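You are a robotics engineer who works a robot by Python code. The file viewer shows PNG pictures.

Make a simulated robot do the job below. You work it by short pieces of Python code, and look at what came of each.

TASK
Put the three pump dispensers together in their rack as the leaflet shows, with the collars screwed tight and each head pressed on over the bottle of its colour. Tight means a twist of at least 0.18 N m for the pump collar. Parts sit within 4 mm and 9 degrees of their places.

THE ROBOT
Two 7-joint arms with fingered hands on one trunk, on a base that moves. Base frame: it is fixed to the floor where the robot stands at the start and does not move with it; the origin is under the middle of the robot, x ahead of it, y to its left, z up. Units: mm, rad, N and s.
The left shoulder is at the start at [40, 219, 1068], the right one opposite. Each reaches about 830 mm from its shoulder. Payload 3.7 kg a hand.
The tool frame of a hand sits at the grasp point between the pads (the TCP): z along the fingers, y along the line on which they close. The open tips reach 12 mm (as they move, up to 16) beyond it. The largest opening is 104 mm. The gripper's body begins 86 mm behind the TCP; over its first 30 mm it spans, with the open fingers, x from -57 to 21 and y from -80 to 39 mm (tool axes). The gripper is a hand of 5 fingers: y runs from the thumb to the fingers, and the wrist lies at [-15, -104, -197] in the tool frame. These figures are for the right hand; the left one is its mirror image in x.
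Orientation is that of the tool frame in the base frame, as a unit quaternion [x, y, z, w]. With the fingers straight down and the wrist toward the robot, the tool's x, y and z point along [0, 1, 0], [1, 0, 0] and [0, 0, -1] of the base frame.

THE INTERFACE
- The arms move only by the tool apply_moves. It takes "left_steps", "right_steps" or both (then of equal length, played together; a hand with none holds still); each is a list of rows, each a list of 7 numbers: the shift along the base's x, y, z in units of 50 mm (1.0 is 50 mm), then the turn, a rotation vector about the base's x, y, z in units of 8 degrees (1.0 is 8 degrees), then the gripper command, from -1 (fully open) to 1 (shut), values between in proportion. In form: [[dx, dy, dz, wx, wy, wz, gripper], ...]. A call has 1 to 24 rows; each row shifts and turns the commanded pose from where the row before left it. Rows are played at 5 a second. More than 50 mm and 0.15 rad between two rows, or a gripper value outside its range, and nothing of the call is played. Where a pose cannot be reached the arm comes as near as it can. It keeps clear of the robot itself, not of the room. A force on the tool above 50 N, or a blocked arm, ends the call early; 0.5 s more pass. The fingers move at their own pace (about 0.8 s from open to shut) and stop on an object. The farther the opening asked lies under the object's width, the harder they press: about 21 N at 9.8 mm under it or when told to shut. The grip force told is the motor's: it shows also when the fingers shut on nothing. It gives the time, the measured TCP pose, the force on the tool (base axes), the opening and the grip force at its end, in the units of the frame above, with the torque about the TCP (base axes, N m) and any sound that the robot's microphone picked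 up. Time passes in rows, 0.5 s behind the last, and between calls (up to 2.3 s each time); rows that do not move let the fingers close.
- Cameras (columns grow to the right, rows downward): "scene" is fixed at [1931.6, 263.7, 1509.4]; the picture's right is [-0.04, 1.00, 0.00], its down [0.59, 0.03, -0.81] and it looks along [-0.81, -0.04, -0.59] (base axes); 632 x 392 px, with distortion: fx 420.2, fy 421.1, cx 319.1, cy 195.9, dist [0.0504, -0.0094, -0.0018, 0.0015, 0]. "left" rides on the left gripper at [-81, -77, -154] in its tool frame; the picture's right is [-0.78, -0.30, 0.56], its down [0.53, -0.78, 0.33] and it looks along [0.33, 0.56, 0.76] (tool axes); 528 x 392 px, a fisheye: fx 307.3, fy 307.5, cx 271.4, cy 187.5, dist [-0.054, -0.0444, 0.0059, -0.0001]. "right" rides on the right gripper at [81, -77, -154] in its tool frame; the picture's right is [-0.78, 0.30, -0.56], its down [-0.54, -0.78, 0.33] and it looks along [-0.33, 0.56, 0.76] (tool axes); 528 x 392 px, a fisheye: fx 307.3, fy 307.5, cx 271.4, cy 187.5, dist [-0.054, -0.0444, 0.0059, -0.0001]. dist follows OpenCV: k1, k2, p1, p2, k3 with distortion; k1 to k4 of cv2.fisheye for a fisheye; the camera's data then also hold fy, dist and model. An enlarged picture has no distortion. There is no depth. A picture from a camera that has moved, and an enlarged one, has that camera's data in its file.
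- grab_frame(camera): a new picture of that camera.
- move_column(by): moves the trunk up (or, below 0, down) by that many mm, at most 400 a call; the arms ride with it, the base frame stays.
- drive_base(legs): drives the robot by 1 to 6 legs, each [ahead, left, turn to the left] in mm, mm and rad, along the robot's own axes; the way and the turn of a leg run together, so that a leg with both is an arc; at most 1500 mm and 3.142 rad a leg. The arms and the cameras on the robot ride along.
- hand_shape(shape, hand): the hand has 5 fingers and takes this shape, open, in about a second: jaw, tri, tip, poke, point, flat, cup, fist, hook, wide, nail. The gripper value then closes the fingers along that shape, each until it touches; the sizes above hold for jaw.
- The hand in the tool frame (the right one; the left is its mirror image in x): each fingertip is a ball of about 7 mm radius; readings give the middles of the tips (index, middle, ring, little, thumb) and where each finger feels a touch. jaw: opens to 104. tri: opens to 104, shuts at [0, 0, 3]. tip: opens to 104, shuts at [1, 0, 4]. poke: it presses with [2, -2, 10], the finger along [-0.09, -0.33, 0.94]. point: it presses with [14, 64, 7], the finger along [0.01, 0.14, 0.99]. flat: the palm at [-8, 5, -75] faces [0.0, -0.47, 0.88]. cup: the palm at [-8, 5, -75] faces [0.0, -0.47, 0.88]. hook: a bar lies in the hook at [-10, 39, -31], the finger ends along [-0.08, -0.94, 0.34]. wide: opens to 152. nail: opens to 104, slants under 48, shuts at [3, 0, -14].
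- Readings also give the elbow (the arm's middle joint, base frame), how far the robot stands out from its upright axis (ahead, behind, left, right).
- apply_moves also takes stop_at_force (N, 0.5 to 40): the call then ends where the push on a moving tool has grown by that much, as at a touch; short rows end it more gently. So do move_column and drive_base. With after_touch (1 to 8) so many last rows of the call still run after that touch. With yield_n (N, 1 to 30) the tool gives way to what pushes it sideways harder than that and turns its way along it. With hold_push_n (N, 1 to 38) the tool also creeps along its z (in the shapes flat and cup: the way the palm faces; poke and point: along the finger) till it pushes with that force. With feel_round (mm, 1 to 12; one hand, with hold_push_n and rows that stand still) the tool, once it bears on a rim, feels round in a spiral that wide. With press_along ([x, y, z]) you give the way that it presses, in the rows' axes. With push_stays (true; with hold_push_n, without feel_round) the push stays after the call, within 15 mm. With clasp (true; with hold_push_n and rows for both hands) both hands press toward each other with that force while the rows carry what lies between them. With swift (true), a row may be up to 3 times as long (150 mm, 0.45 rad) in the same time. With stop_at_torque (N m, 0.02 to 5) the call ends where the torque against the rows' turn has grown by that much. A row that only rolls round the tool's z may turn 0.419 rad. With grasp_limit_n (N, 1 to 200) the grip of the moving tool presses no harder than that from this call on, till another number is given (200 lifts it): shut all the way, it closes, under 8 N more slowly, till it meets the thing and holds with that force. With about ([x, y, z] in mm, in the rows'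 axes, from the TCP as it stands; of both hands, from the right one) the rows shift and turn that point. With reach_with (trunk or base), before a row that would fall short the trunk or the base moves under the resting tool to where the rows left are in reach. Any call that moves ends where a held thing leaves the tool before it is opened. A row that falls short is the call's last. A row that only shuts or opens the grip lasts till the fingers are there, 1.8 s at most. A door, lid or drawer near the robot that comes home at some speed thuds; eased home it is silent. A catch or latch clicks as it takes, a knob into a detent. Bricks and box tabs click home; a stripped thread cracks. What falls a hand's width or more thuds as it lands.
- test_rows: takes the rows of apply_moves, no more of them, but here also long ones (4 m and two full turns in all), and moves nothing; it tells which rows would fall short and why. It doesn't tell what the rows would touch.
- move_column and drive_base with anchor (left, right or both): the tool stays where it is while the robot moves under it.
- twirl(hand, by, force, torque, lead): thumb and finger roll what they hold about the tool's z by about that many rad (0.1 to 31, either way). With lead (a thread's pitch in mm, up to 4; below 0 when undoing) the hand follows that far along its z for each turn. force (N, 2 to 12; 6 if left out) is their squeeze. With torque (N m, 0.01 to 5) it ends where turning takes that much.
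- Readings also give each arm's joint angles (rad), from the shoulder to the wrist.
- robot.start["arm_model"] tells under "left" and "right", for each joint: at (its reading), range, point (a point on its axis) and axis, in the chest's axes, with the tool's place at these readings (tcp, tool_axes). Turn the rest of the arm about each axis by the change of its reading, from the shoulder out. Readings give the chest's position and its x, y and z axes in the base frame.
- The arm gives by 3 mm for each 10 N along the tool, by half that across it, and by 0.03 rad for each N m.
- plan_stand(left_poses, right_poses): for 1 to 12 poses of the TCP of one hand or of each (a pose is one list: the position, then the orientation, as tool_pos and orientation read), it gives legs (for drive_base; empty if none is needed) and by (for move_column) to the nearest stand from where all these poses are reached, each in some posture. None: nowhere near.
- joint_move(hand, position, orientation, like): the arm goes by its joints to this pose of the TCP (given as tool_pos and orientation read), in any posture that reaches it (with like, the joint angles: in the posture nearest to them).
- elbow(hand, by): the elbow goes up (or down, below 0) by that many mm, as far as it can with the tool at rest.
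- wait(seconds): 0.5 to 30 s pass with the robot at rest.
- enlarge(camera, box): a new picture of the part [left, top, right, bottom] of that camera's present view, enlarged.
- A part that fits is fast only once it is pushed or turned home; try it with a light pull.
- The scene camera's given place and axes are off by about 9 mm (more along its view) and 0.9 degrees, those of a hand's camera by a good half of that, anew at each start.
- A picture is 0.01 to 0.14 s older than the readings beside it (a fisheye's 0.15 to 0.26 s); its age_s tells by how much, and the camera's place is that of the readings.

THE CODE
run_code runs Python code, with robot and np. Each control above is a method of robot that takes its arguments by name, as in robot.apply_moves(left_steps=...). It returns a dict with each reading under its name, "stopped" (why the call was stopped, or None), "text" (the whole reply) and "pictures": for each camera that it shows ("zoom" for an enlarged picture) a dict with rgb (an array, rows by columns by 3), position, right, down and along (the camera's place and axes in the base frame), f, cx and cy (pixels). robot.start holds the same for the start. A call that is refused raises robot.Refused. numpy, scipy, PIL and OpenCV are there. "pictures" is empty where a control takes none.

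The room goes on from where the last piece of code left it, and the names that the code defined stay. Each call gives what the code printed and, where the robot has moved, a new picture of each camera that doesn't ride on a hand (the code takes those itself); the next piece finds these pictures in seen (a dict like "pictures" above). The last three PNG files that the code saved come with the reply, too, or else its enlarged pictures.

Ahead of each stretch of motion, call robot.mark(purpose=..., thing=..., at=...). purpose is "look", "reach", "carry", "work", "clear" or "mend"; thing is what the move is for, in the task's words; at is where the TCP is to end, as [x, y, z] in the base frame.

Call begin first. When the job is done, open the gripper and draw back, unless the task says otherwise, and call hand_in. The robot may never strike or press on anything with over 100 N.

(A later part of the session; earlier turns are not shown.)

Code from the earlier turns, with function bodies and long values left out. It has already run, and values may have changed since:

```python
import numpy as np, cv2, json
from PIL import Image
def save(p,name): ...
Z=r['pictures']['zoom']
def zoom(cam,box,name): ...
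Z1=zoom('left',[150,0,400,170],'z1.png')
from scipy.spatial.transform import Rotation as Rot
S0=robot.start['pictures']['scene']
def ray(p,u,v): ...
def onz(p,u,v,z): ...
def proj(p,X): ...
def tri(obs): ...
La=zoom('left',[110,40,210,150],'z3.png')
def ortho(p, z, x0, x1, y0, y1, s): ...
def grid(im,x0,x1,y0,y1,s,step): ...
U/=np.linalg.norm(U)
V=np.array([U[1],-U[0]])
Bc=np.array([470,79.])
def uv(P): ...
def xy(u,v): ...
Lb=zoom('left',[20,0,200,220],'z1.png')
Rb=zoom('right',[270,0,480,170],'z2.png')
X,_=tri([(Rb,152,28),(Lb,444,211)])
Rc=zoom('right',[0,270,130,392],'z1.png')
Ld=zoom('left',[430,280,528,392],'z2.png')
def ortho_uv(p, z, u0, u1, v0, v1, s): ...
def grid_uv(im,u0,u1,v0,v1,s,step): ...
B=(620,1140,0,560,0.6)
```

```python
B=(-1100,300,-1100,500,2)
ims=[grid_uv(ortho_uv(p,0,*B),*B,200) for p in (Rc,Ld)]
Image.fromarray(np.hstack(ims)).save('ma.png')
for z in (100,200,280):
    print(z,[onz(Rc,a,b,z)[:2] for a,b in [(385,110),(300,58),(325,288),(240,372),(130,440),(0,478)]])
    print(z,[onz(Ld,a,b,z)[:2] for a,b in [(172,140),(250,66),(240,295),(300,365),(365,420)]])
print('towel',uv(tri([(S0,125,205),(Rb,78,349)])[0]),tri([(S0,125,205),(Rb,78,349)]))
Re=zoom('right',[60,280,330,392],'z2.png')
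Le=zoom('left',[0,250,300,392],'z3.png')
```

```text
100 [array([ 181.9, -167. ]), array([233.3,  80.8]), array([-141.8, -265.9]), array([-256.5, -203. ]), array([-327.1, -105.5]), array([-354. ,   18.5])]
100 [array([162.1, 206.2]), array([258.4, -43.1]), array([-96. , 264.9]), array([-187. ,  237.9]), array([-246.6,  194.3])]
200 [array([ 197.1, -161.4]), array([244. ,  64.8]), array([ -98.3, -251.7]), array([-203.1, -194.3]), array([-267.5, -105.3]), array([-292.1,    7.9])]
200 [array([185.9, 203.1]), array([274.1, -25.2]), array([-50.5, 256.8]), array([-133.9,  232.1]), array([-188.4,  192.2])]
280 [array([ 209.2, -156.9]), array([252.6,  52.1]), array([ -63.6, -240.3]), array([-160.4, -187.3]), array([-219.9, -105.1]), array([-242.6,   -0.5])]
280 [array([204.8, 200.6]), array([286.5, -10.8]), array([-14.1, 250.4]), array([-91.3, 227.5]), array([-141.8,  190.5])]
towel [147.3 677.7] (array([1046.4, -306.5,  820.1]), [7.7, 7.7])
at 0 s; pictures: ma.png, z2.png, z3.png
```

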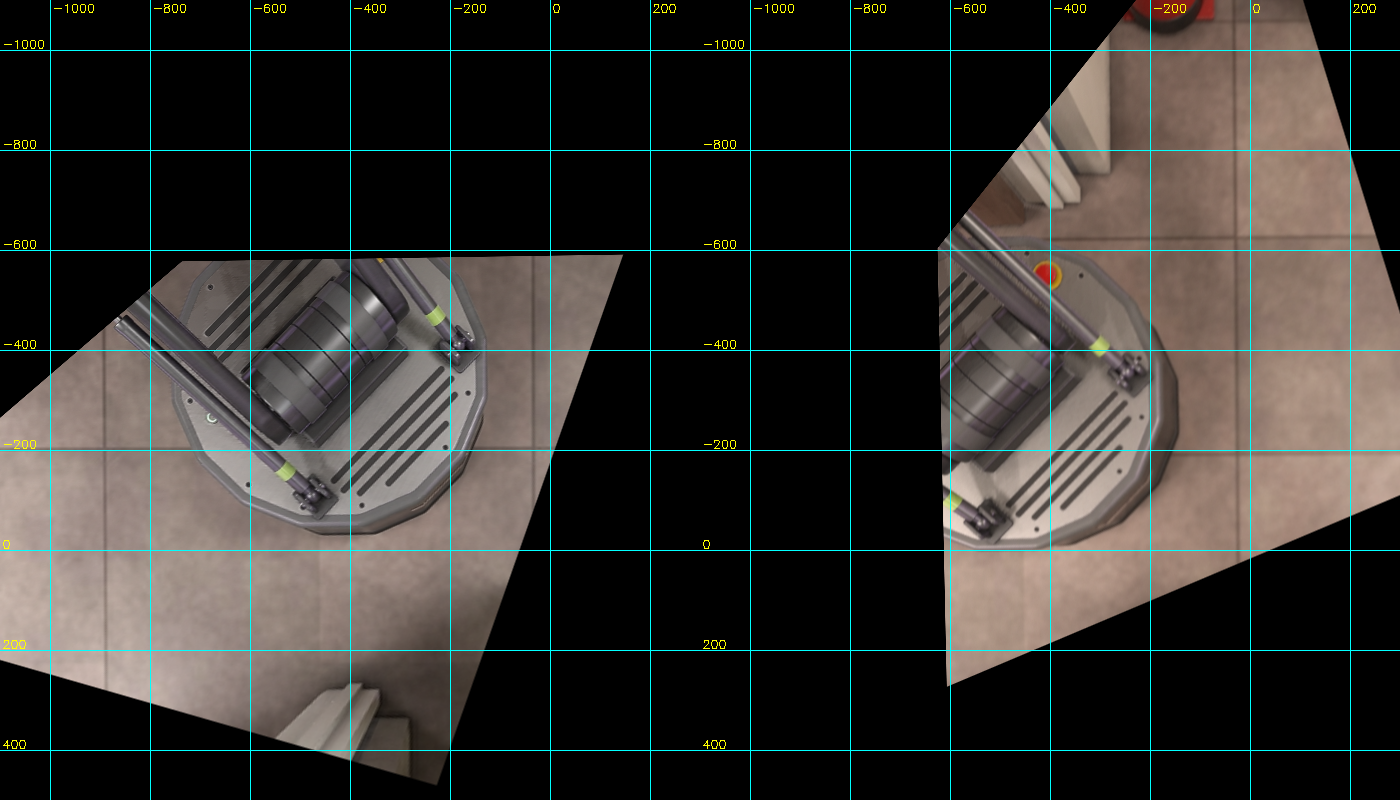

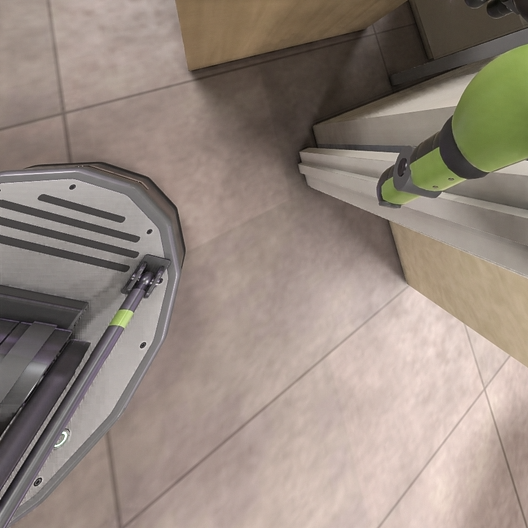

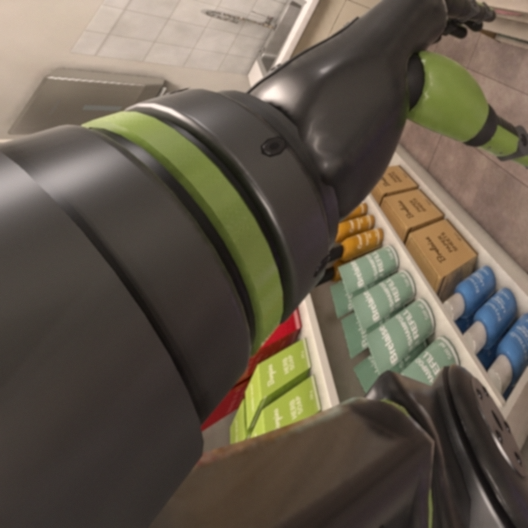

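```python
robot.mark(purpose='reach',thing='the counter with the rack and the parts',at=[434,-183,1220])
r=robot.move_column(by=125)
print(r['text'])
```

```text
time: 2.2
left_tool_pos: [520.9, 248.5, 1254.8]
left_orientation: [0.707, 0.707, -0.001, -0.001]
left_contact_force: [-0.8, 0.5, -0.4]
left_moment: [0.01, 0.01, -0.03]
left_finger_gap: 103.8
left_gripper_force: 0.1
left_shape: jaw
left_fingertips: [[-6.1, 57.6, 2.7], [10.9, 59.8, 4.0], [27.7, 59.9, 0.2], [43.0, 57.5, -18.4], [0.1, -58.7, 2.6]]
left_joint angles: [1.623, 0.651, -0.686, 1.58, 1.059, -2.016, 0.6]
left_elbow: [299.0, 402.9, 1220.8]
right_tool_pos: [434.5, -182.8, 1219.4]
right_orientation: [0.708, 0.706, -0.001, -0.001]
right_contact_force: [0.4, 0.4, 0.8]
right_moment: [0.0, 0.01, 0.0]
right_finger_gap: 103.5
right_gripper_force: 0.1
right_shape: jaw
right_fingertips: [[5.8, 57.5, 2.6], [-11.1, 58.7, 3.7], [-28.7, 58.8, 1.0], [-43.3, 56.8, -18.7], [-0.1, -59.7, 2.5]]
right_joint angles: [1.691, 0.74, -0.869, 1.991, -1.812, 2.011, -2.082]
right_elbow: [278.8, -422.2, 1235.1]
trunk travel left (down, up): [-430.0, 41.0]
robot x, y, heading: [1.2, 1.7, 0.0]
stands out: [597.0, 323.0, 481.0, 498.0]
chest position: [3.7, -0.4, 1190.5]
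chest axes: [[1.0, 0.0, -0.0026], [0.0, 1.0, -0.0001], [0.0026, 0.0001, 1.0]]
at 2 s; pictures: scene
```

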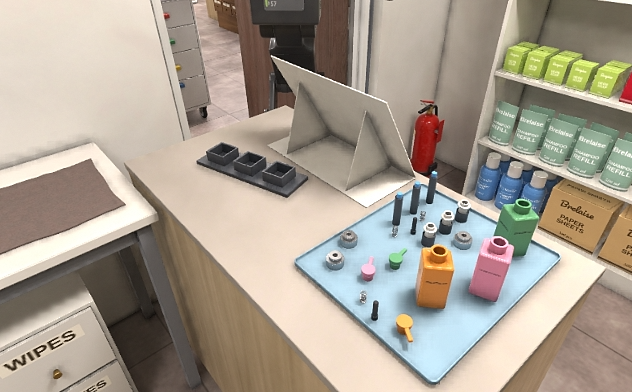

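```python
np.set_printoptions(precision=2,suppress=True)
HU=np.arctan2(U[1],U[0])
def leg(a,b):
    th=b[2]-a[2]; d=np.array(b[:2])-np.array(a[:2]); c,s=np.cos(a[2]),np.sin(a[2])
    dl=np.array([c*d[0]+s*d[1],-s*d[0]+c*d[1]])
    if abs(th)>1e-6:
        Vm=np.array([[np.sin(th),-(1-np.cos(th))],[1-np.cos(th),np.sin(th)]])/th
        dl=np.linalg.solve(Vm,dl)
    return [float(dl[0]),float(dl[1]),float(th)]
def basepose(r): return np.array(r['robot x, y, heading'],float)
def legs(cur,wps):
    out=[];a=cur
    for u,v,h in wps:
        b=np.r_[xy(u,v),h]; out.append(leg(a,b)); a=b
    return out
def brief(r,h='right'):
    print('stopped:',r['stopped'],'| t',r['time'],'| pos',r[h+'_tool_pos'],'q',r[h+'_orientation'],'F',r[h+'_contact_force'],'M',r[h+'_moment'],'gap',r[h+'_finger_gap'],'grip',r[h+'_gripper_force'])
def grab(cam,name=None):
    p=robot.grab_frame(camera=cam)['pictures'][cam]
    if name: save(p,name)
    return p
lg=legs(basepose(r),[(-370,-345,0.08),(-100,-450,HU),(400,-450,HU)])
print(lg)
robot.mark(purpose='reach',thing='the counter with the rack and the parts',at=[*xy(834,-267),1220])
r=robot.drive_base(legs=lg)
print(r['text']); print(uv(basepose(r)[:2]),basepose(r)[2]-HU)
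L1=grab('left','l.png');R1=grab('right','r.png')
```

```text
[[-34.24759849442332, 70.22449593279597, 0.08], [223.20447206558464, 193.61788721288607, 0.6872888884264011], [500.0000000000001, 2.842170943040401e-14, 0.0]]
time: 5.0
left_tool_pos: [463.8, 351.6, 1255.4]
left_orientation: [0.681, 0.732, -0.004, 0.001]
left_contact_force: [0.4, -0.6, -1.4]
left_moment: [-0.02, 0.01, 0.0]
left_finger_gap: 103.9
left_gripper_force: 0.0
left_shape: jaw
left_fingertips: [[-6.1, 57.6, 2.7], [10.9, 59.8, 4.0], [27.7, 59.9, 0.2], [43.0, 57.5, -18.4], [0.1, -58.7, 2.6]]
left_joint angles: [1.625, 0.656, -0.681, 1.58, 1.063, -2.018, 0.599]
left_elbow: [230.5, 486.8, 1221.1]
right_tool_pos: [407.0, -86.2, 1221.8]
right_orientation: [0.68, 0.733, -0.001, 0.003]
right_contact_force: [-0.2, -0.1, -1.1]
right_moment: [-0.01, 0.01, 0.02]
right_finger_gap: 103.5
right_gripper_force: 0.0
right_shape: jaw
right_fingertips: [[5.8, 57.5, 2.6], [-11.1, 58.7, 3.7], [-28.7, 58.8, 1.0], [-43.3, 56.8, -18.7], [-0.1, -59.7, 2.5]]
right_joint angles: [1.698, 0.735, -0.867, 1.997, -1.81, 2.014, -2.079]
right_elbow: [272.1, -336.4, 1237.8]
the trunk leant on something, up to 296 N
trunk travel left (down, up): [-429.0, 43.0]
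robot x, y, heading: [-39.4, 66.1, 0.063]
stands out: [597.0, 322.0, 483.0, 495.0]
chest position: [-34.5, 64.0, 1191.0]
chest axes: [[0.9976, 0.0685, -0.0036], [-0.0685, 0.9977, -0.001], [0.0035, 0.0013, 1.0]]
hardest press of base, trunk or arm so far: 94 N
stops so far: 1
stopped in leg 2: the robot was blocked (trunk on something outside, behind, 0.65 m up); the commanded pose is now the measured one
[-375.62 -344.33] -0.7042888884264011
at 5 s; hardest press of base, trunk or arm so far: 94 N; pictures: scene, l.png, r.png
```

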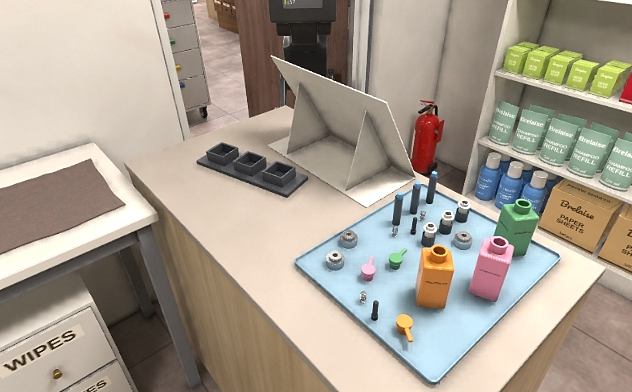

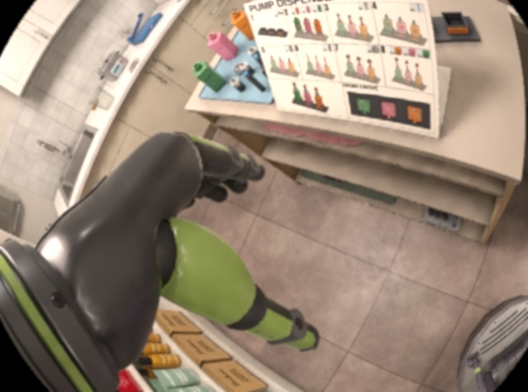

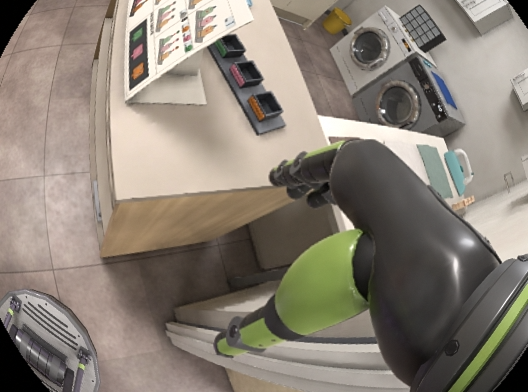

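```python
Ld=zoom('left',[440,270,528,392],'z1.png')
Rc=zoom('right',[0,270,130,392],'z2.png')
Sd=zoom('scene',[220,0,380,110],'z3.png')
```

```text
at 5 s; hardest press of base, trunk or arm so far: 94 N; pictures: z1.png, z2.png, z3.png
```

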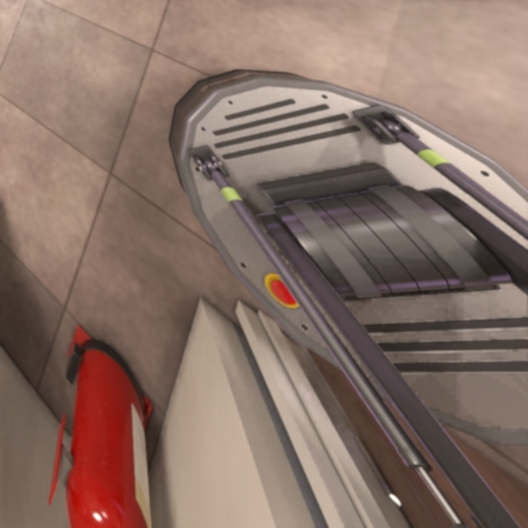

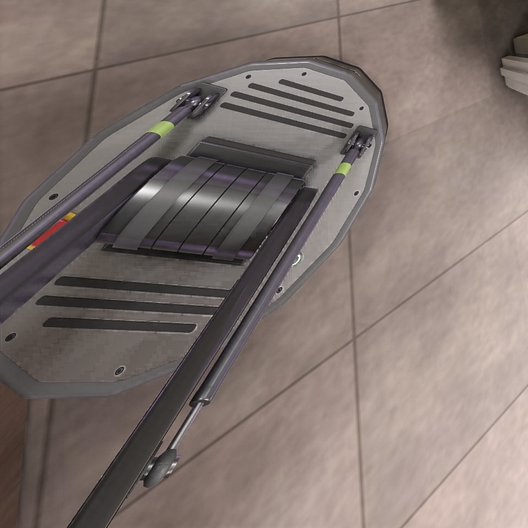

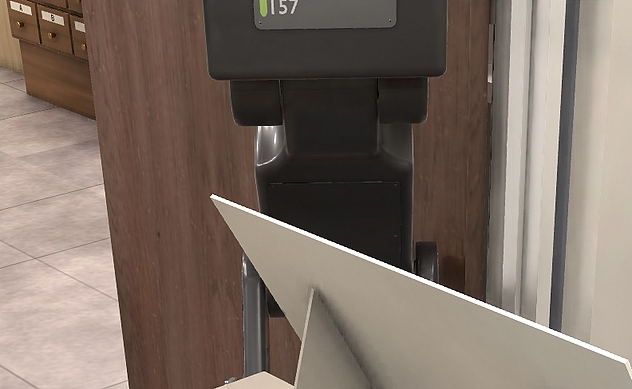

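```python
print('door foot',uv(onz(Rc,28,400,0)),uv(onz(Rc,20,527,0)),uv(onz(Sd,130,385,0)))
o,d=ray(Sd,439,262); 
for x in (-300,-330,-360): 
    P=o+d*(x-o[0])/d[0]; print(P,uv(P))
print('frame R',uv(onz(Rc,501,62,0)),uv(onz(Rc,503,88,0)),uv(onz(Rc,513,57,0)))
print('frame L',uv(onz(Ld,201,298,0)),uv(onz(Ld,240,302,0)),uv(onz(Ld,258,310,0)),'ext',uv(onz(Ld,76,328,0)))
def sim(cur,lgs,n=8):
    out=[];a=np.array(cur,float)
    for ah,lf,th in lgs:
        for t in np.linspace(0,1,n+1)[1:]:
            tt=th*t
            Vm=np.eye(2) if abs(tt)<1e-6 else np.array([[np.sin(tt),-(1-np.cos(tt))],[1-np.cos(tt),np.sin(tt)]])/tt
            dl=Vm@np.array([ah,lf])*t; c,s=np.cos(a[2]),np.sin(a[2])
            p=np.r_[a[:2]+np.array([[c,-s],[s,c]])@dl,a[2]+tt]; out.append(p)
        a=p
    return out
def body(p,x,y):
    c,s=np.cos(p[2]),np.sin(p[2]); return uv(p[:2]+np.array([c*x-s*y,s*x+c*y]))
cur=basepose(r)
lg=legs(cur,[(-335,-325,0.42),(-80,-390,HU)])
for p in [cur]+sim(cur,lg,6):
    print(uv(p[:2]).round(),round(p[2],2),'kneeL',body(p,-323,160).round(),'elbR',body(p,280,-422).round(),'elbL',body(p,299,403).round(),'handR',body(p,500,-183).round())
```

```text
door foot [-634.03 -664.24] [-818.65 -656.06] [-1707.38  -866.74]
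[-300.    246.27  694.91] [-438.13 -654.92]
[-330.    246.04  683.96] [-459.88 -675.58]
[-360.    245.8   673.02] [-481.64 -696.24]
frame R [-371.07  274.87] [-468.01  265.59] [-369.99  324.81]
frame L [-279.32 -752.86] [-341.52 -696.56] [-370.85 -684.71] ext [  -66.81 -1068.8 ]
[-376. -344.] 0.06 kneeL [-518. -675.] elbR [-435.  159.] elbL [ 113. -458.] handR [-113.  119.]
[-369. -340.] 0.12 kneeL [-531. -662.] elbR [-399.  165.] elbL [ 112. -483.] handR [-80. 107.]
[-363. -336.] 0.18 kneeL [-544. -648.] elbR [-363.  170.] elbL [ 109. -507.] handR [-47.  92.]
[-356. -333.] 0.24 kneeL [-555. -633.] elbR [-326.  173.] elbL [ 105. -531.] handR [-16.  76.]
[-349. -330.] 0.3 kneeL [-566. -618.] elbR [-289.  173.] elbL [  99. -555.] handR [15. 58.]
[-342. -327.] 0.36 kneeL [-576. -602.] elbR [-252.  171.] elbL [  92. -579.] handR [45. 39.]
[-335. -325.] 0.42 kneeL [-584. -585.] elbR [-215.  167.] elbL [  83. -602.] handR [73. 17.]
[-291. -330.] 0.48 kneeL [-555. -575.] elbR [-143.  155.] elbL [ 110. -631.] handR [136. -12.]
[-248. -337.] 0.54 kneeL [-525. -567.] elbR [-72. 138.] elbL [ 136. -660.] handR [197. -44.]
[-205. -346.] 0.59 kneeL [-495. -560.] elbR [ -2. 118.] elbL [ 159. -692.] handR [256. -80.]
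[-162. -359.] 0.65 kneeL [-465. -555.] elbR [67. 93.] elbL [ 181. -724.] handR [ 313. -119.]
[-121. -373.] 0.71 kneeL [-434. -551.] elbR [134.  64.] elbL [ 201. -758.] handR [ 368. -161.]
[ -80. -390.] 0.77 kneeL [-403. -550.] elbR [200.  32.] elbL [ 219. -793.] handR [ 420. -207.]
at 5 s; hardest press of base, trunk or arm so far: 94 N; pictures: none, as the robot has not moved
```

```python
lg=legs(cur,[(-345,-334,0.45)])
robot.mark(purpose='mend',thing='the way out of the doorway',at=[*xy(45,-30),1220])
r=robot.drive_base(legs=lg)
print(r['text'].split('right_elbow')[1]); print(uv(basepose(r)[:2]),basepose(r)[2]-HU)
L2=grab('left','l.png');R2=grab('right','r.png')
```

```text
: [427.9, -174.0, 1235.1]
trunk travel left (down, up): [-429.0, 43.0]
robot x, y, heading: [-9.5, 74.2, 0.465]
stands out: [596.0, 323.0, 482.0, 496.0]
chest position: [-6.6, 79.1, 1191.7]
chest axes: [[0.8954, 0.4452, -0.0027], [-0.4452, 0.8954, -0.0004], [0.0022, 0.0015, 1.0]]
hardest press of base, trunk or arm so far: 94 N
stops so far: 1
[-348.47 -329.41] -0.30228888842640106
at 7 s; hardest press of base, trunk or arm so far: 94 N; pictures: scene, l.png, r.png
```

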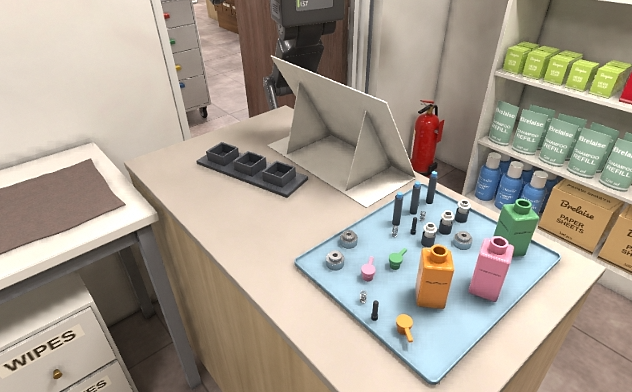

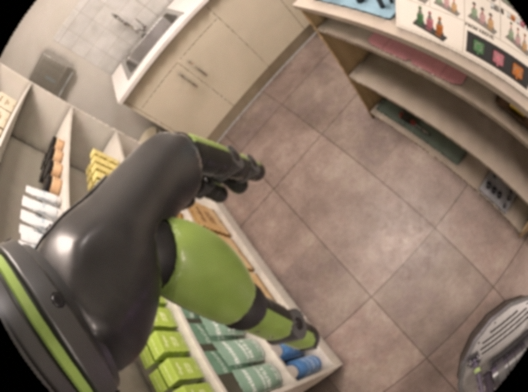

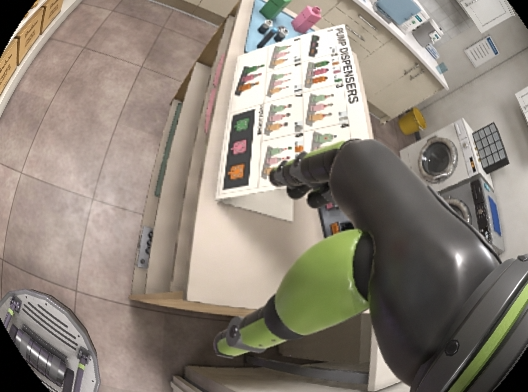

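```python
B=(-700,2300,-1500,1500,4)
Image.fromarray(np.hstack([grid_uv(ortho_uv(p,0,*B),*B,250) for p in (L2,R2)])).save('ma.png')
Lz=zoom('left',[70,0,330,170],'z1.png')
Rz=zoom('right',[215,20,375,200],'z2.png')
```

```text
at 7 s; hardest press of base, trunk or arm so far: 94 N; pictures: ma.png, z1.png, z2.png
```

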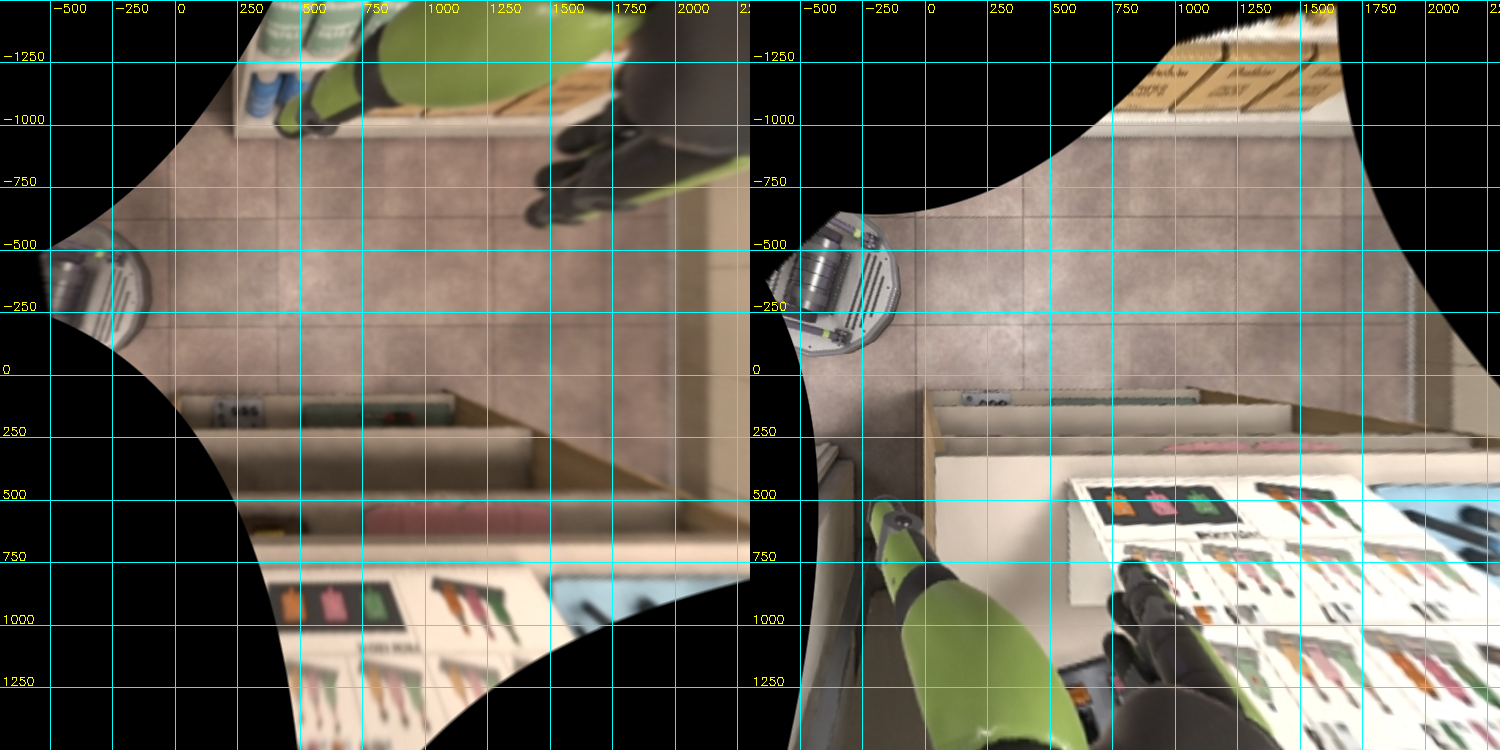

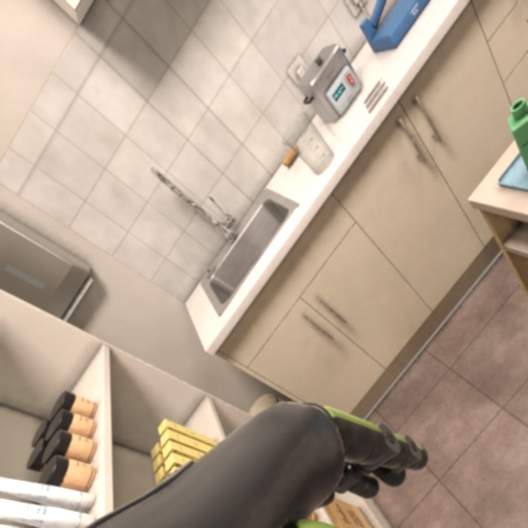

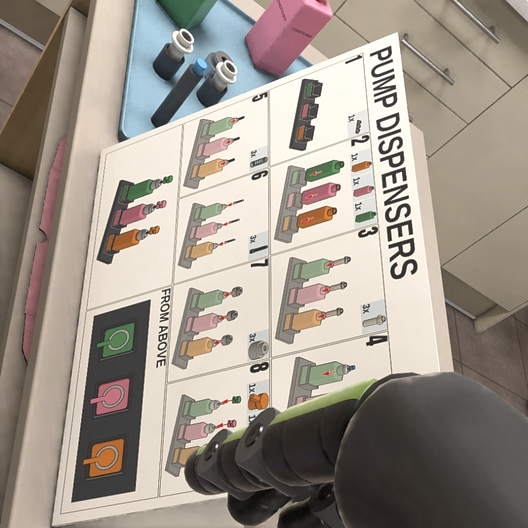

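```python
cur=basepose(r)
lg=legs(cur,[(-60,-345,HU),(950,-345,HU)])
for p in [cur]+sim(cur,lg,4):
    print(uv(p[:2]).round(),round(p[2],2),'kneeL',body(p,-323,150).round(),'elbR',body(p,280,-496).round(),'elbL',body(p,299,482).round(),'handR',body(p,500,-183).round())
robot.mark(purpose='reach',thing='the counter with the rack and the parts',at=[*xy(1384,-162),1220])
r=robot.drive_base(legs=lg)
print(r['text'].split('right_elbow')[1]); print(uv(basepose(r)[:2]),basepose(r)[2]-HU)
L3=grab('left','l.png');R3=grab('right','r.png')
B=(0,2600,-1200,2400,4)
Image.fromarray(np.hstack([grid_uv(ortho_uv(p,0,*B),*B,250) for p in (L3,R3)])).save('ma.png')
```

```text
[-348. -329.] 0.46 kneeL [-612. -569.] elbR [-229.  227.] elbL [  80. -701.] handR [74. -6.]
[-276. -325.] 0.54 kneeL [-557. -544.] elbR [-115.  221.] elbL [ 124. -728.] handR [170. -34.]
[-204. -326.] 0.62 kneeL [-500. -523.] elbR [ -2. 206.] elbL [ 165. -758.] handR [263. -70.]
[-131. -333.] 0.69 kneeL [-442. -507.] elbR [110. 183.] elbL [ 203. -791.] handR [ 353. -113.]
[ -60. -345.] 0.77 kneeL [-383. -495.] elbR [220. 151.] elbL [ 239. -827.] handR [ 440. -162.]
[ 192. -345.] 0.77 kneeL [-131. -495.] elbR [472. 151.] elbL [ 492. -827.] handR [ 692. -162.]
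[ 445. -345.] 0.77 kneeL [ 122. -495.] elbR [725. 151.] elbL [ 744. -827.] handR [ 945. -162.]
[ 698. -345.] 0.77 kneeL [ 374. -495.] elbR [978. 151.] elbL [ 996. -827.] handR [1198. -162.]
[ 950. -345.] 0.77 kneeL [ 627. -495.] elbR [1230.  151.] elbL [1249. -827.] handR [1450. -162.]
: [1421.2, 851.3, 1236.6]
trunk travel left (down, up): [-429.0, 43.0]
robot x, y, heading: [928.9, 972.4, 0.735]
stands out: [595.0, 323.0, 482.0, 497.0]
chest position: [929.6, 975.9, 1191.8]
chest axes: [[0.7394, 0.6733, -0.0018], [-0.6733, 0.7394, -0.0001], [0.0013, 0.0013, 1.0]]
hardest press of base, trunk or arm so far: 94 N
stops so far: 1
[ 950.5 -324.5] -0.0322888884264011
at 15 s; hardest press of base, trunk or arm so far: 94 N; pictures: scene, l.png, r.png, ma.png
```

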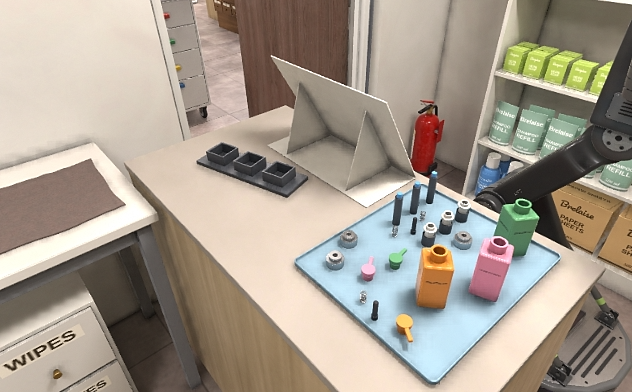

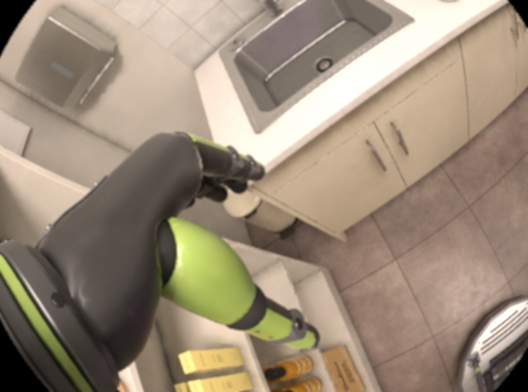

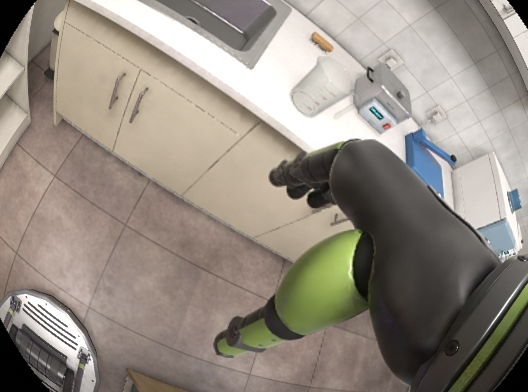

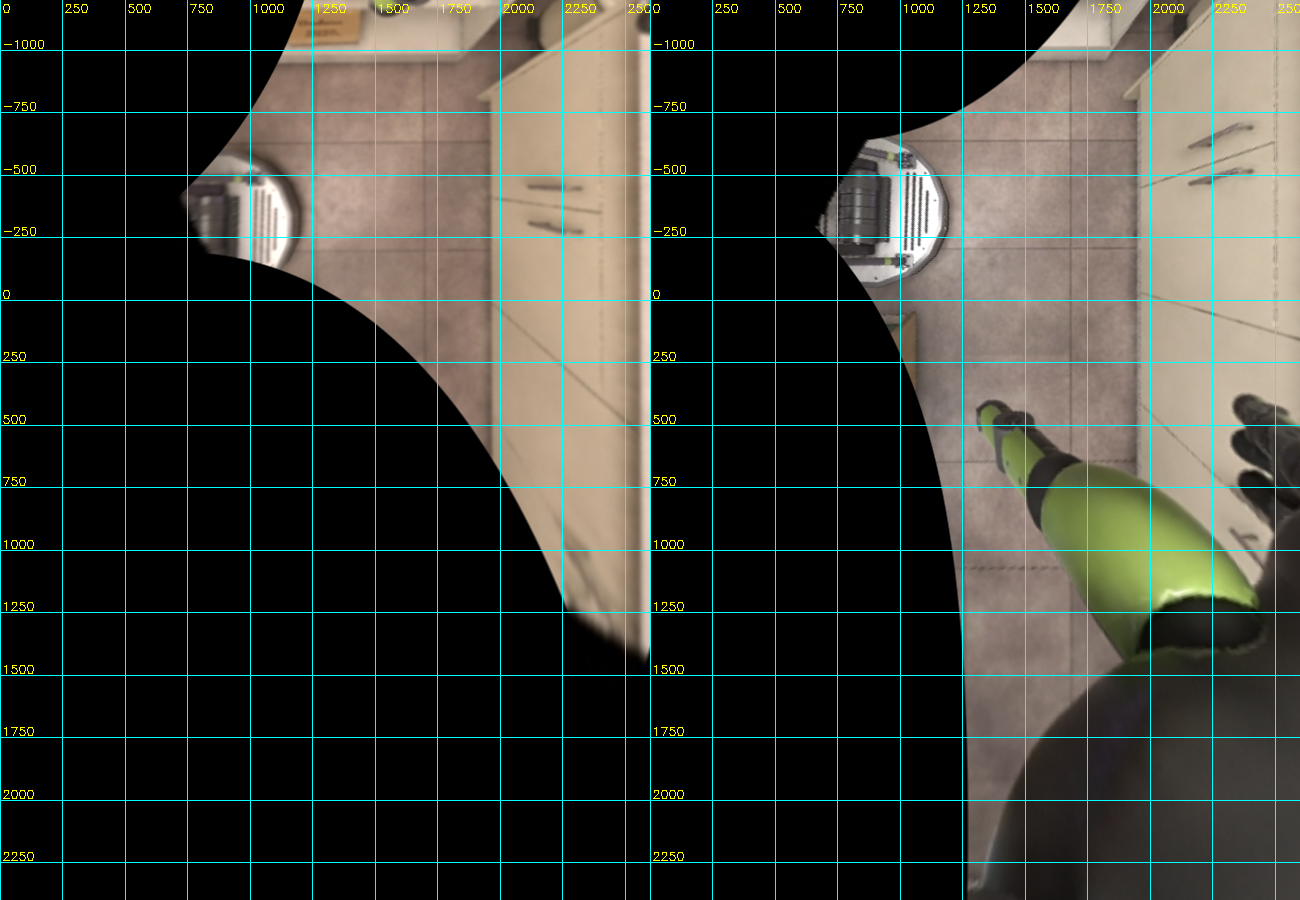

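```python
X,e=tri([(L3,257,133),(R3,251,68),(Lz,219,316)]);print('sink corner?',uv(X),X[2],e)
X,e=tri([(L3,414,21),(R3,251,68),(Lz,297,205)]);print('sink corner',uv(X),X[2],e)
zc=X[2]
print('edge',uv(onz(L3,330,128,zc)),uv(onz(L3,450,38,zc)),uv(onz(R3,250,108,zc)))
Ry=zoom('right',[360,20,528,270],'z1.png')
Rx=zoom('right',[280,20,470,200],'z2.png')
```

```text
sink corner? [1490.16 -441.03] 1177.9721059375206 [143.7, 249.6, 215.1]
sink corner [1940.07 -161.06] 892.8932903827402 [2.8, 7.2, 4.9]
edge [1817.79 -517.93] [1829.71 -135.92] [1807.85 -108.1 ]
at 15 s; hardest press of base, trunk or arm so far: 94 N; pictures: z1.png, z2.png
```

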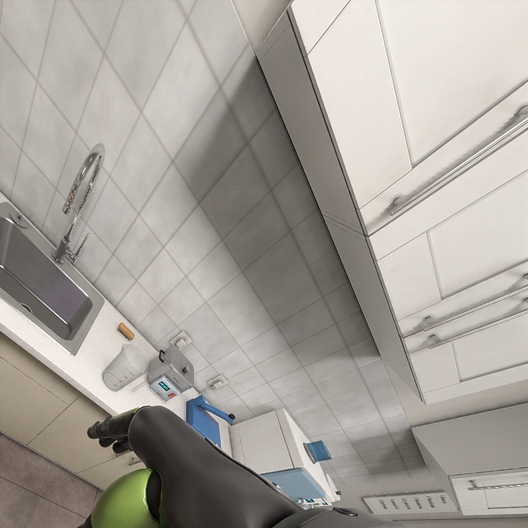

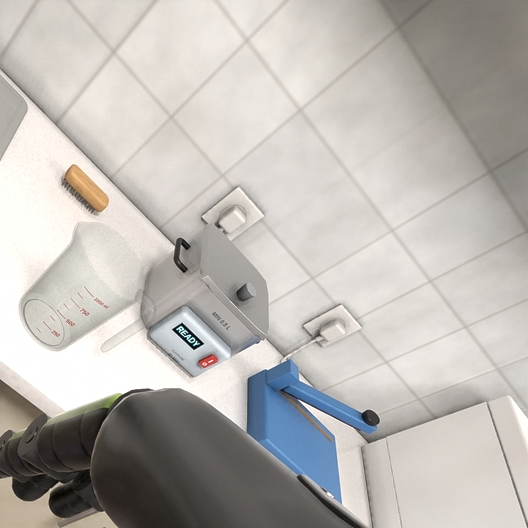

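```python
def t3(n,obs):
    X,e=tri(obs); print(n,uv(X).round(),round(X[2]),e); return X
t3('cup1 far front bottom',[(Ry,423,403),(Lb,241,236)])
t3('cup1 near front bottom',[(Ry,289,7),(Lb,122,415)])
t3('cup2 near front bottom',[(Ry,451,478),(Lb,293,157)])
t3('cup2 near wall',[(Ry,413,427),(Lb,285,190)])
t3('box top front near',[(Ry,296,464),(Lb,350,254)])
t3('box top back near',[(Ry,277,408),(Lb,316,298)])
t3('sealer knob',[(Rx,371,417),(Lb,328,348)])
t3('cleaner knob',[(Rx,246,292),(Lz,311,61)])
t3('faucet top',[(Ry,99,145),(Lz,153,170)])
```

```text
cup1 far front bottom [2134.  907.] 1544 [10.1, 10.1]
cup1 near front bottom [2175. -209.] 1555 [4.8, 4.8]
cup2 near front bottom [2138. 1511.] 1547 [10.3, 10.3]
cup2 near wall [2461. 1533.] 1550 [5.5, 5.5]
box top front near [2301. 1444.] 1107 [48.3, 48.3]
box top back near [2507. 1086.] 1155 [29.2, 29.2]
sealer knob [2223.  714.] 1016 [1.9, 1.9]
cleaner knob [2057.  219.] 1076 [0.6, 0.6]
faucet top [2292. -421.] 1236 [3.8, 3.8]
at 15 s; hardest press of base, trunk or arm so far: 94 N; pictures: none, as the robot has not moved
```

```python
C=np.array([1931.6,263.7,1509.4])
print(proj(Lb,C),proj(Lb,C*[1,1,0.6]))
cur=basepose(r)
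lg=legs(cur,[(1150,-335,HU),(1465,-20,HU-np.pi/2),(1465,330,HU-np.pi/2)])
for p in [cur]+sim(cur,lg,4):
    print(uv(p[:2]).round(),round(p[2],2),'kneeL',body(p,-323,150).round(),'kneeR',body(p,-323,-150).round(),'elbR',body(p,280,-496).round(),'elbL',body(p,299,482).round(),'handL',body(p,597,290).round())
robot.mark(purpose='reach',thing='the counter with the rack and the parts',at=[*xy(1282,764),1220])
r=robot.drive_base(legs=lg)
print(r['text'].split('right_elbow')[1]); print(uv(basepose(r)[:2]),basepose(r)[2]-HU)
L4=grab('left','l.png');R4=grab('right','r.png')
B=(0,2600,-600,2600,4)
Image.fromarray(np.hstack([grid_uv(ortho_uv(p,0,*B),*B,250) for p in (L4,R4)])).save('ma.png')
```

```text
[[277.84  96.14]] [[431.09 295.24]]
[ 951. -325.] 0.74 kneeL [ 633. -485.] kneeR [ 623. -185.] elbR [1214.  180.] elbL [1265. -797.] handL [1557. -595.]
[1000. -327.] 0.74 kneeL [ 681. -484.] kneeR [ 674. -184.] elbR [1268.  176.] elbL [1311. -801.] handL [1604. -602.]
[1050. -329.] 0.75 kneeL [ 730. -484.] kneeR [ 725. -184.] elbR [1322.  172.] elbL [1357. -806.] handL [1652. -609.]
[1100. -332.] 0.76 kneeL [ 778. -484.] kneeR [ 776. -184.] elbR [1376.  166.] elbL [1403. -811.] handL [1699. -617.]
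[1150. -335.] 0.77 kneeL [ 827. -485.] kneeR [ 827. -185.] elbR [1430.  161.] elbL [1449. -817.] handL [1747. -625.]
[1271. -311.] 0.37 kneeL [1030. -573.] kneeR [ 915. -296.] elbR [1339.  254.] elbL [1731. -642.] handL [1933. -350.]
[1373. -243.] -0.02 kneeL [1250. -577.] kneeR [1038. -365.] elbR [1220.  306.] elbL [1925. -372.] handL [2000.  -26.]
[1441. -141.] -0.41 kneeL [1456. -496.] kneeR [1179. -382.] elbR [1090.  308.] elbL [2001.  -49.] handL [1937.  300.]
[1465.  -20.] -0.8 kneeL [1615. -343.] kneeR [1315. -343.] elbR [969. 260.] elbL [1947.  279.] handL [1755.  577.]
[1465.   67.] -0.8 kneeL [1615. -255.] kneeR [1315. -256.] elbR [969. 348.] elbL [1947.  367.] handL [1755.  664.]
[1465.  155.] -0.8 kneeL [1615. -168.] kneeR [1315. -168.] elbR [969. 435.] elbL [1947.  454.] handL [1755.  752.]
[1465.  243.] -0.8 kneeL [1615.  -80.] kneeR [1315.  -81.] elbR [969. 523.] elbL [1947.  542.] handL [1755.  840.]
[1465.  330.] -0.8 kneeL [1615.    7.] kneeR [1315.    7.] elbR [969. 610.] elbL [1947.  629.] handL [1755.  927.]
: [1640.9, 359.3, 1235.2]
trunk travel left (down, up): [-429.0, 43.0]
robot x, y, heading: [1756.5, 856.0, -0.821]
stands out: [597.0, 322.0, 482.0, 496.0]
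chest position: [1759.4, 852.4, 1190.6]
chest axes: [[0.6819, -0.7315, -0.0033], [0.7315, 0.6819, -0.0001], [0.0023, -0.0024, 1.0]]
hardest press of base, trunk or arm so far: 94 N
stops so far: 1
cut short: leg 2
[1465.4   333.79] -1.588288888426401
at 24 s; hardest press of base, trunk or arm so far: 94 N; pictures: scene, l.png, r.png, ma.png
```

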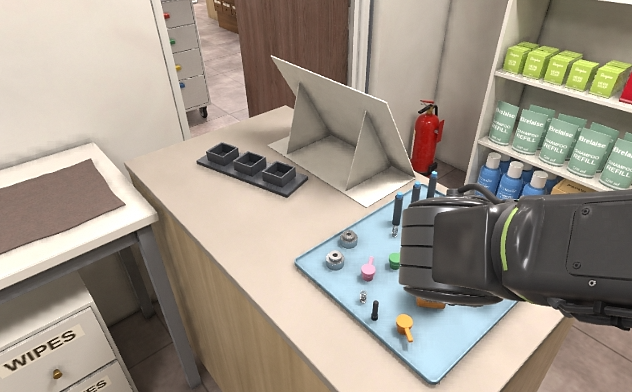

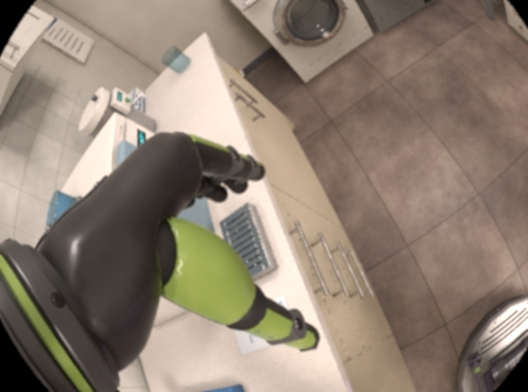

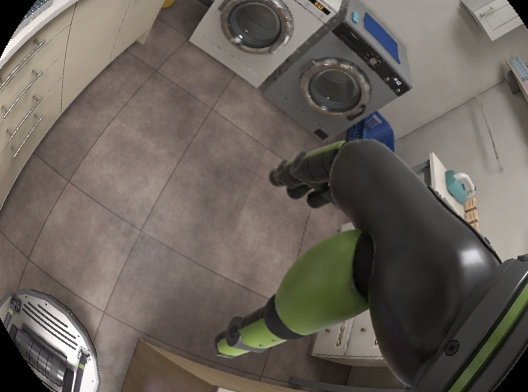

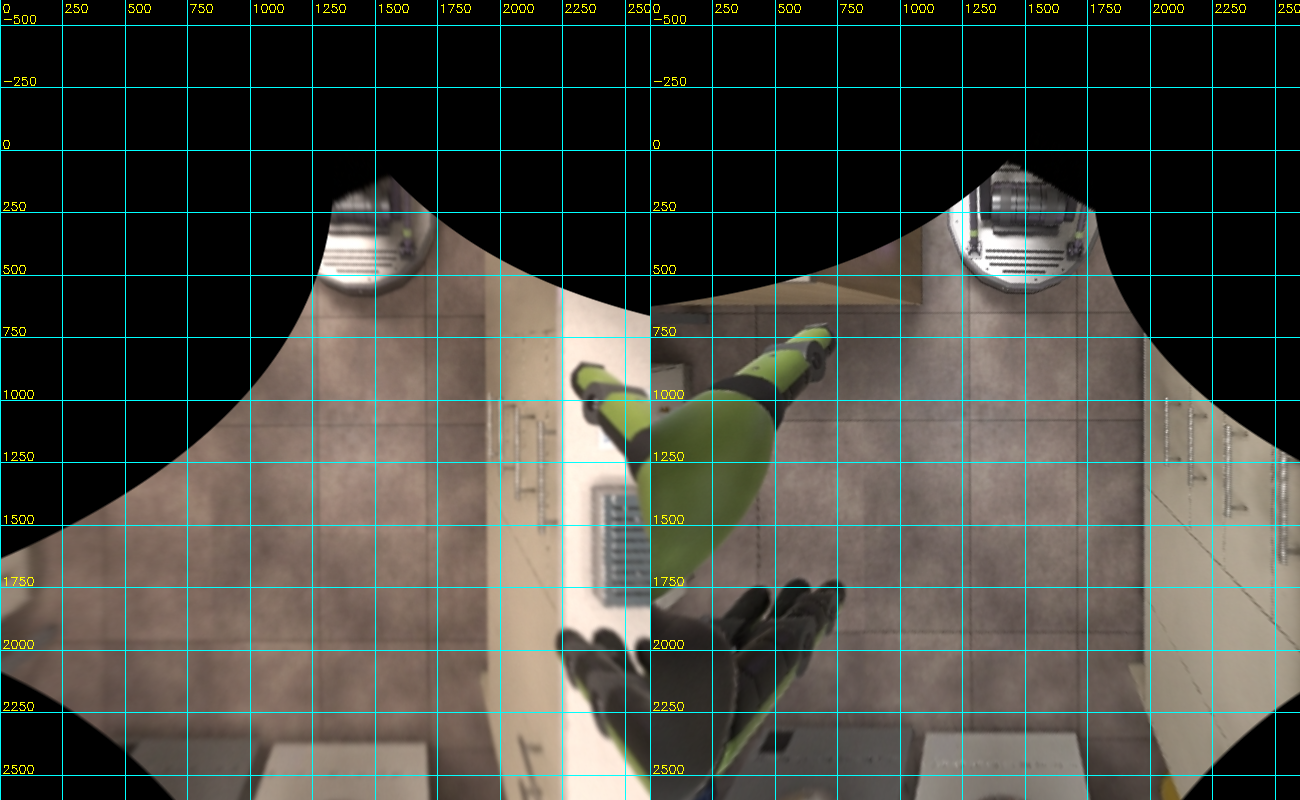

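```python
from scipy.optimize import least_squares
AM=robot.start['arm_model']
def fk(q,h='right',allp=False):
    m=AM[h]; T=np.eye(4); pts=[]
    for i in range(7):
        a=np.array(m['axis'][i]);a=a/np.linalg.norm(a);p=np.array(m['point'][i])
        pts.append((T@np.r_[p,1])[:3])
        Rm=Rot.from_rotvec(a*(q[i]-m['at'][i])).as_matrix()
        Ti=np.eye(4);Ti[:3,:3]=Rm;Ti[:3,3]=p-Rm@p; T=T@Ti
    P=(T@np.r_[m['tcp'],1])[:3]; Rt=T[:3,:3]@np.array(m['tool_axes']).T
    return (P,Rt,np.array(pts)) if allp else (P,Rt)
def Rdown(yaw):  # tool y along heading yaw (rad), fingers down
    c,s=np.cos(yaw),np.sin(yaw)
    return np.array([[-s,c,0],[c,s,0],[0,0,-1.]]).T
def ik(P,Rt,q0,h='right',w=0.3):
    rg=np.array(AM[h]['range'])
    def f(q):
        p,Rm=fk(q,h); return np.r_[p-P,200*Rot.from_matrix(Rm@Rt.T).as_rotvec(),w*(q-q0)]
    s=least_squares(f,np.clip(q0,rg[:,0]+1e-3,rg[:,1]-1e-3),bounds=(rg[:,0],rg[:,1]))
    return s.x,np.linalg.norm(s.fun[:6])
q0=np.array(r['right_joint angles'])
def tochest(P,Rt,bp,zc):
    Rz=Rot.from_euler('z',bp[2]).as_matrix()
    return Rz.T@(np.array(P)-np.r_[bp[:2],zc]),Rz.T@Rt
T=dict(gb=(925,115,960),pb=(950,270,960),ob=(895,370,960),hs=(800,115,905),tb=(702,115,950),sp=(730,180,865),oh=(910,465,875),co=(675,375,870),rO=(178,415,975),rG=(372,358,975),rOh=(178,415,1130))
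for hd in (30,45,60):
    bp=np.r_[xy(560,905),HU+np.pi/2+np.radians(hd)]
    print('heading +',hd)
    for n,(u,v,z) in T.items():
        ok=[]
        for yaw in range(45,271,15):
            P,Rt=tochest(np.r_[xy(u,v),z],Rdown(np.radians(yaw)),bp,1150)
            wr=P+Rt@np.array([-15,-104,-197.]); d=np.linalg.norm(wr-np.array([38,-219,0]))
            if d<598: ok.append(yaw)
        print(' ',n,ok[:1],ok[-1:])
print('table',uv(onz(S0,158,218,820)),uv(onz(S0,0,283,820)),uv(onz(Rb,60,314,820)),uv(onz(Rb,298,358,820)))
```

```text
heading + 30
  gb [75] [135]
  pb [45] [210]
  ob [45] [270]
  hs [75] [165]
  tb [75] [180]
  sp [45] [210]
  oh [45] [270]
  co [45] [270]
  rO [135] [225]
  rG [60] [270]
  rOh [150] [210]
heading + 45
  gb [60] [150]
  pb [45] [225]
  ob [45] [270]
  hs [45] [180]
  tb [60] [195]
  sp [45] [225]
  oh [45] [270]
  co [45] [270]
  rO [105] [270]
  rG [45] [270]
  rOh [120] [255]
heading + 60
  gb [45] [150]
  pb [45] [210]
  ob [45] [270]
  hs [45] [180]
  tb [45] [210]
  sp [45] [240]
  oh [45] [270]
  co [45] [270]
  rO [75] [270]
  rG [45] [270]
  rOh [90] [270]
table [267.77 632.08] [257.34 974.33] [217.35 678.59] [ 213.   1879.32]
at 24 s; hardest press of base, trunk or arm so far: 94 N; pictures: none, as the robot has not moved
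```

```python
cur=basepose(r)
lg=legs(cur,[(1465,700,HU-np.pi/2),(1115,1050,HU-np.pi),(860,1020,HU-np.radians(205))])
for p in [cur]+sim(cur,lg,4):
    print(uv(p[:2]).round(),round(p[2],2),'kneeL',body(p,-323,150).round(),'kneeR',body(p,-323,-150).round(),'elbR',body(p,280,-496).round(),'elbL',body(p,299,482).round(),'handL',body(p,597,290).round())
robot.mark(purpose='reach',thing='the counter with the rack and the parts',at=[*xy(544,671),1220])
r=robot.drive_base(legs=lg)
print(r['text'].split('right_elbow')[1]); print(uv(basepose(r)[:2]),basepose(r)[2]-HU)
L5=grab('left','l.png');R5=grab('right','r.png')
B=(-400,1400,0,1800,2.5)
Image.fromarray(np.hstack([grid_uv(ortho_uv(p,z,*B),*B,200) for p,z in ((L5,820),(R5,850))])).save('ma.png')
```

```text
[1465.  334.] -0.82 kneeL [1621.   13.] kneeR [1321.    8.] elbR [965. 605.] elbL [1942.  641.] handL [1745.  936.]
[1465.  425.] -0.82 kneeL [1619.  104.] kneeR [1319.  100.] elbR [965. 699.] elbL [1943.  731.] handL [1747. 1026.]
[1464.  517.] -0.81 kneeL [1617.  195.] kneeR [1317.  193.] elbR [966. 793.] elbL [1944.  820.] handL [1749. 1116.]
[1464.  608.] -0.81 kneeL [1616.  286.] kneeR [1316.  285.] elbR [967. 886.] elbL [1945.  910.] handL [1752. 1207.]
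[1465.  700.] -0.8 kneeL [1615.  377.] kneeR [1315.  377.] elbR [969. 980.] elbL [1947.  999.] handL [1755. 1297.]
[1438.  834.] -1.2 kneeL [1701.  593.] kneeR [1423.  478.] elbR [873. 903.] elbL [1769. 1295.] handL [1478. 1496.]
[1362.  947.] -1.59 kneeL [1697.  825.] kneeR [1485.  613.] elbR [814. 795.] elbL [1492. 1500.] handL [1145. 1575.]
[1249. 1023.] -1.98 kneeL [1605. 1038.] kneeR [1490.  761.] elbR [800. 672.] elbL [1157. 1583.] handL [ 808. 1520.]
[1115. 1050.] -2.37 kneeL [1438. 1200.] kneeR [1438.  900.] elbR [835. 554.] elbL [ 816. 1532.] handL [ 518. 1340.]
[1050. 1053.] -2.48 kneeL [1355. 1237.] kneeR [1388.  939.] elbR [826. 529.] elbL [ 701. 1500.] handL [ 425. 1276.]
[ 986. 1049.] -2.59 kneeL [1269. 1265.] kneeR [1334.  972.] elbR [820. 504.] elbL [ 590. 1455.] handL [ 340. 1203.]
[ 922. 1038.] -2.7 kneeL [1180. 1284.] kneeR [1276. 1000.] elbR [816. 478.] elbL [ 484. 1398.] handL [ 264. 1121.]
[ 860. 1020.] -2.81 kneeL [1089. 1292.] kneeR [1216. 1021.] elbR [816. 452.] elbL [ 385. 1330.] handL [ 196. 1031.]
: [1389.7, 237.3, 1235.9]
trunk travel left (down, up): [-429.0, 43.0]
robot x, y, heading: [1795.3, -62.3, -2.803]
stands out: [597.0, 323.0, 482.0, 496.0]
chest position: [1792.7, -65.2, 1192.6]
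chest axes: [[-0.9425, -0.3343, -0.003], [0.3343, -0.9425, -0.0001], [-0.0028, -0.0011, 1.0]]
hardest press of base, trunk or arm so far: 94 N
stops so far: 1
cut short: leg 2
[ 855.86 1021.71] -3.570288888426401
at 33 s; hardest press of base, trunk or arm so far: 94 N; pictures: scene, l.png, r.png, ma.png
```

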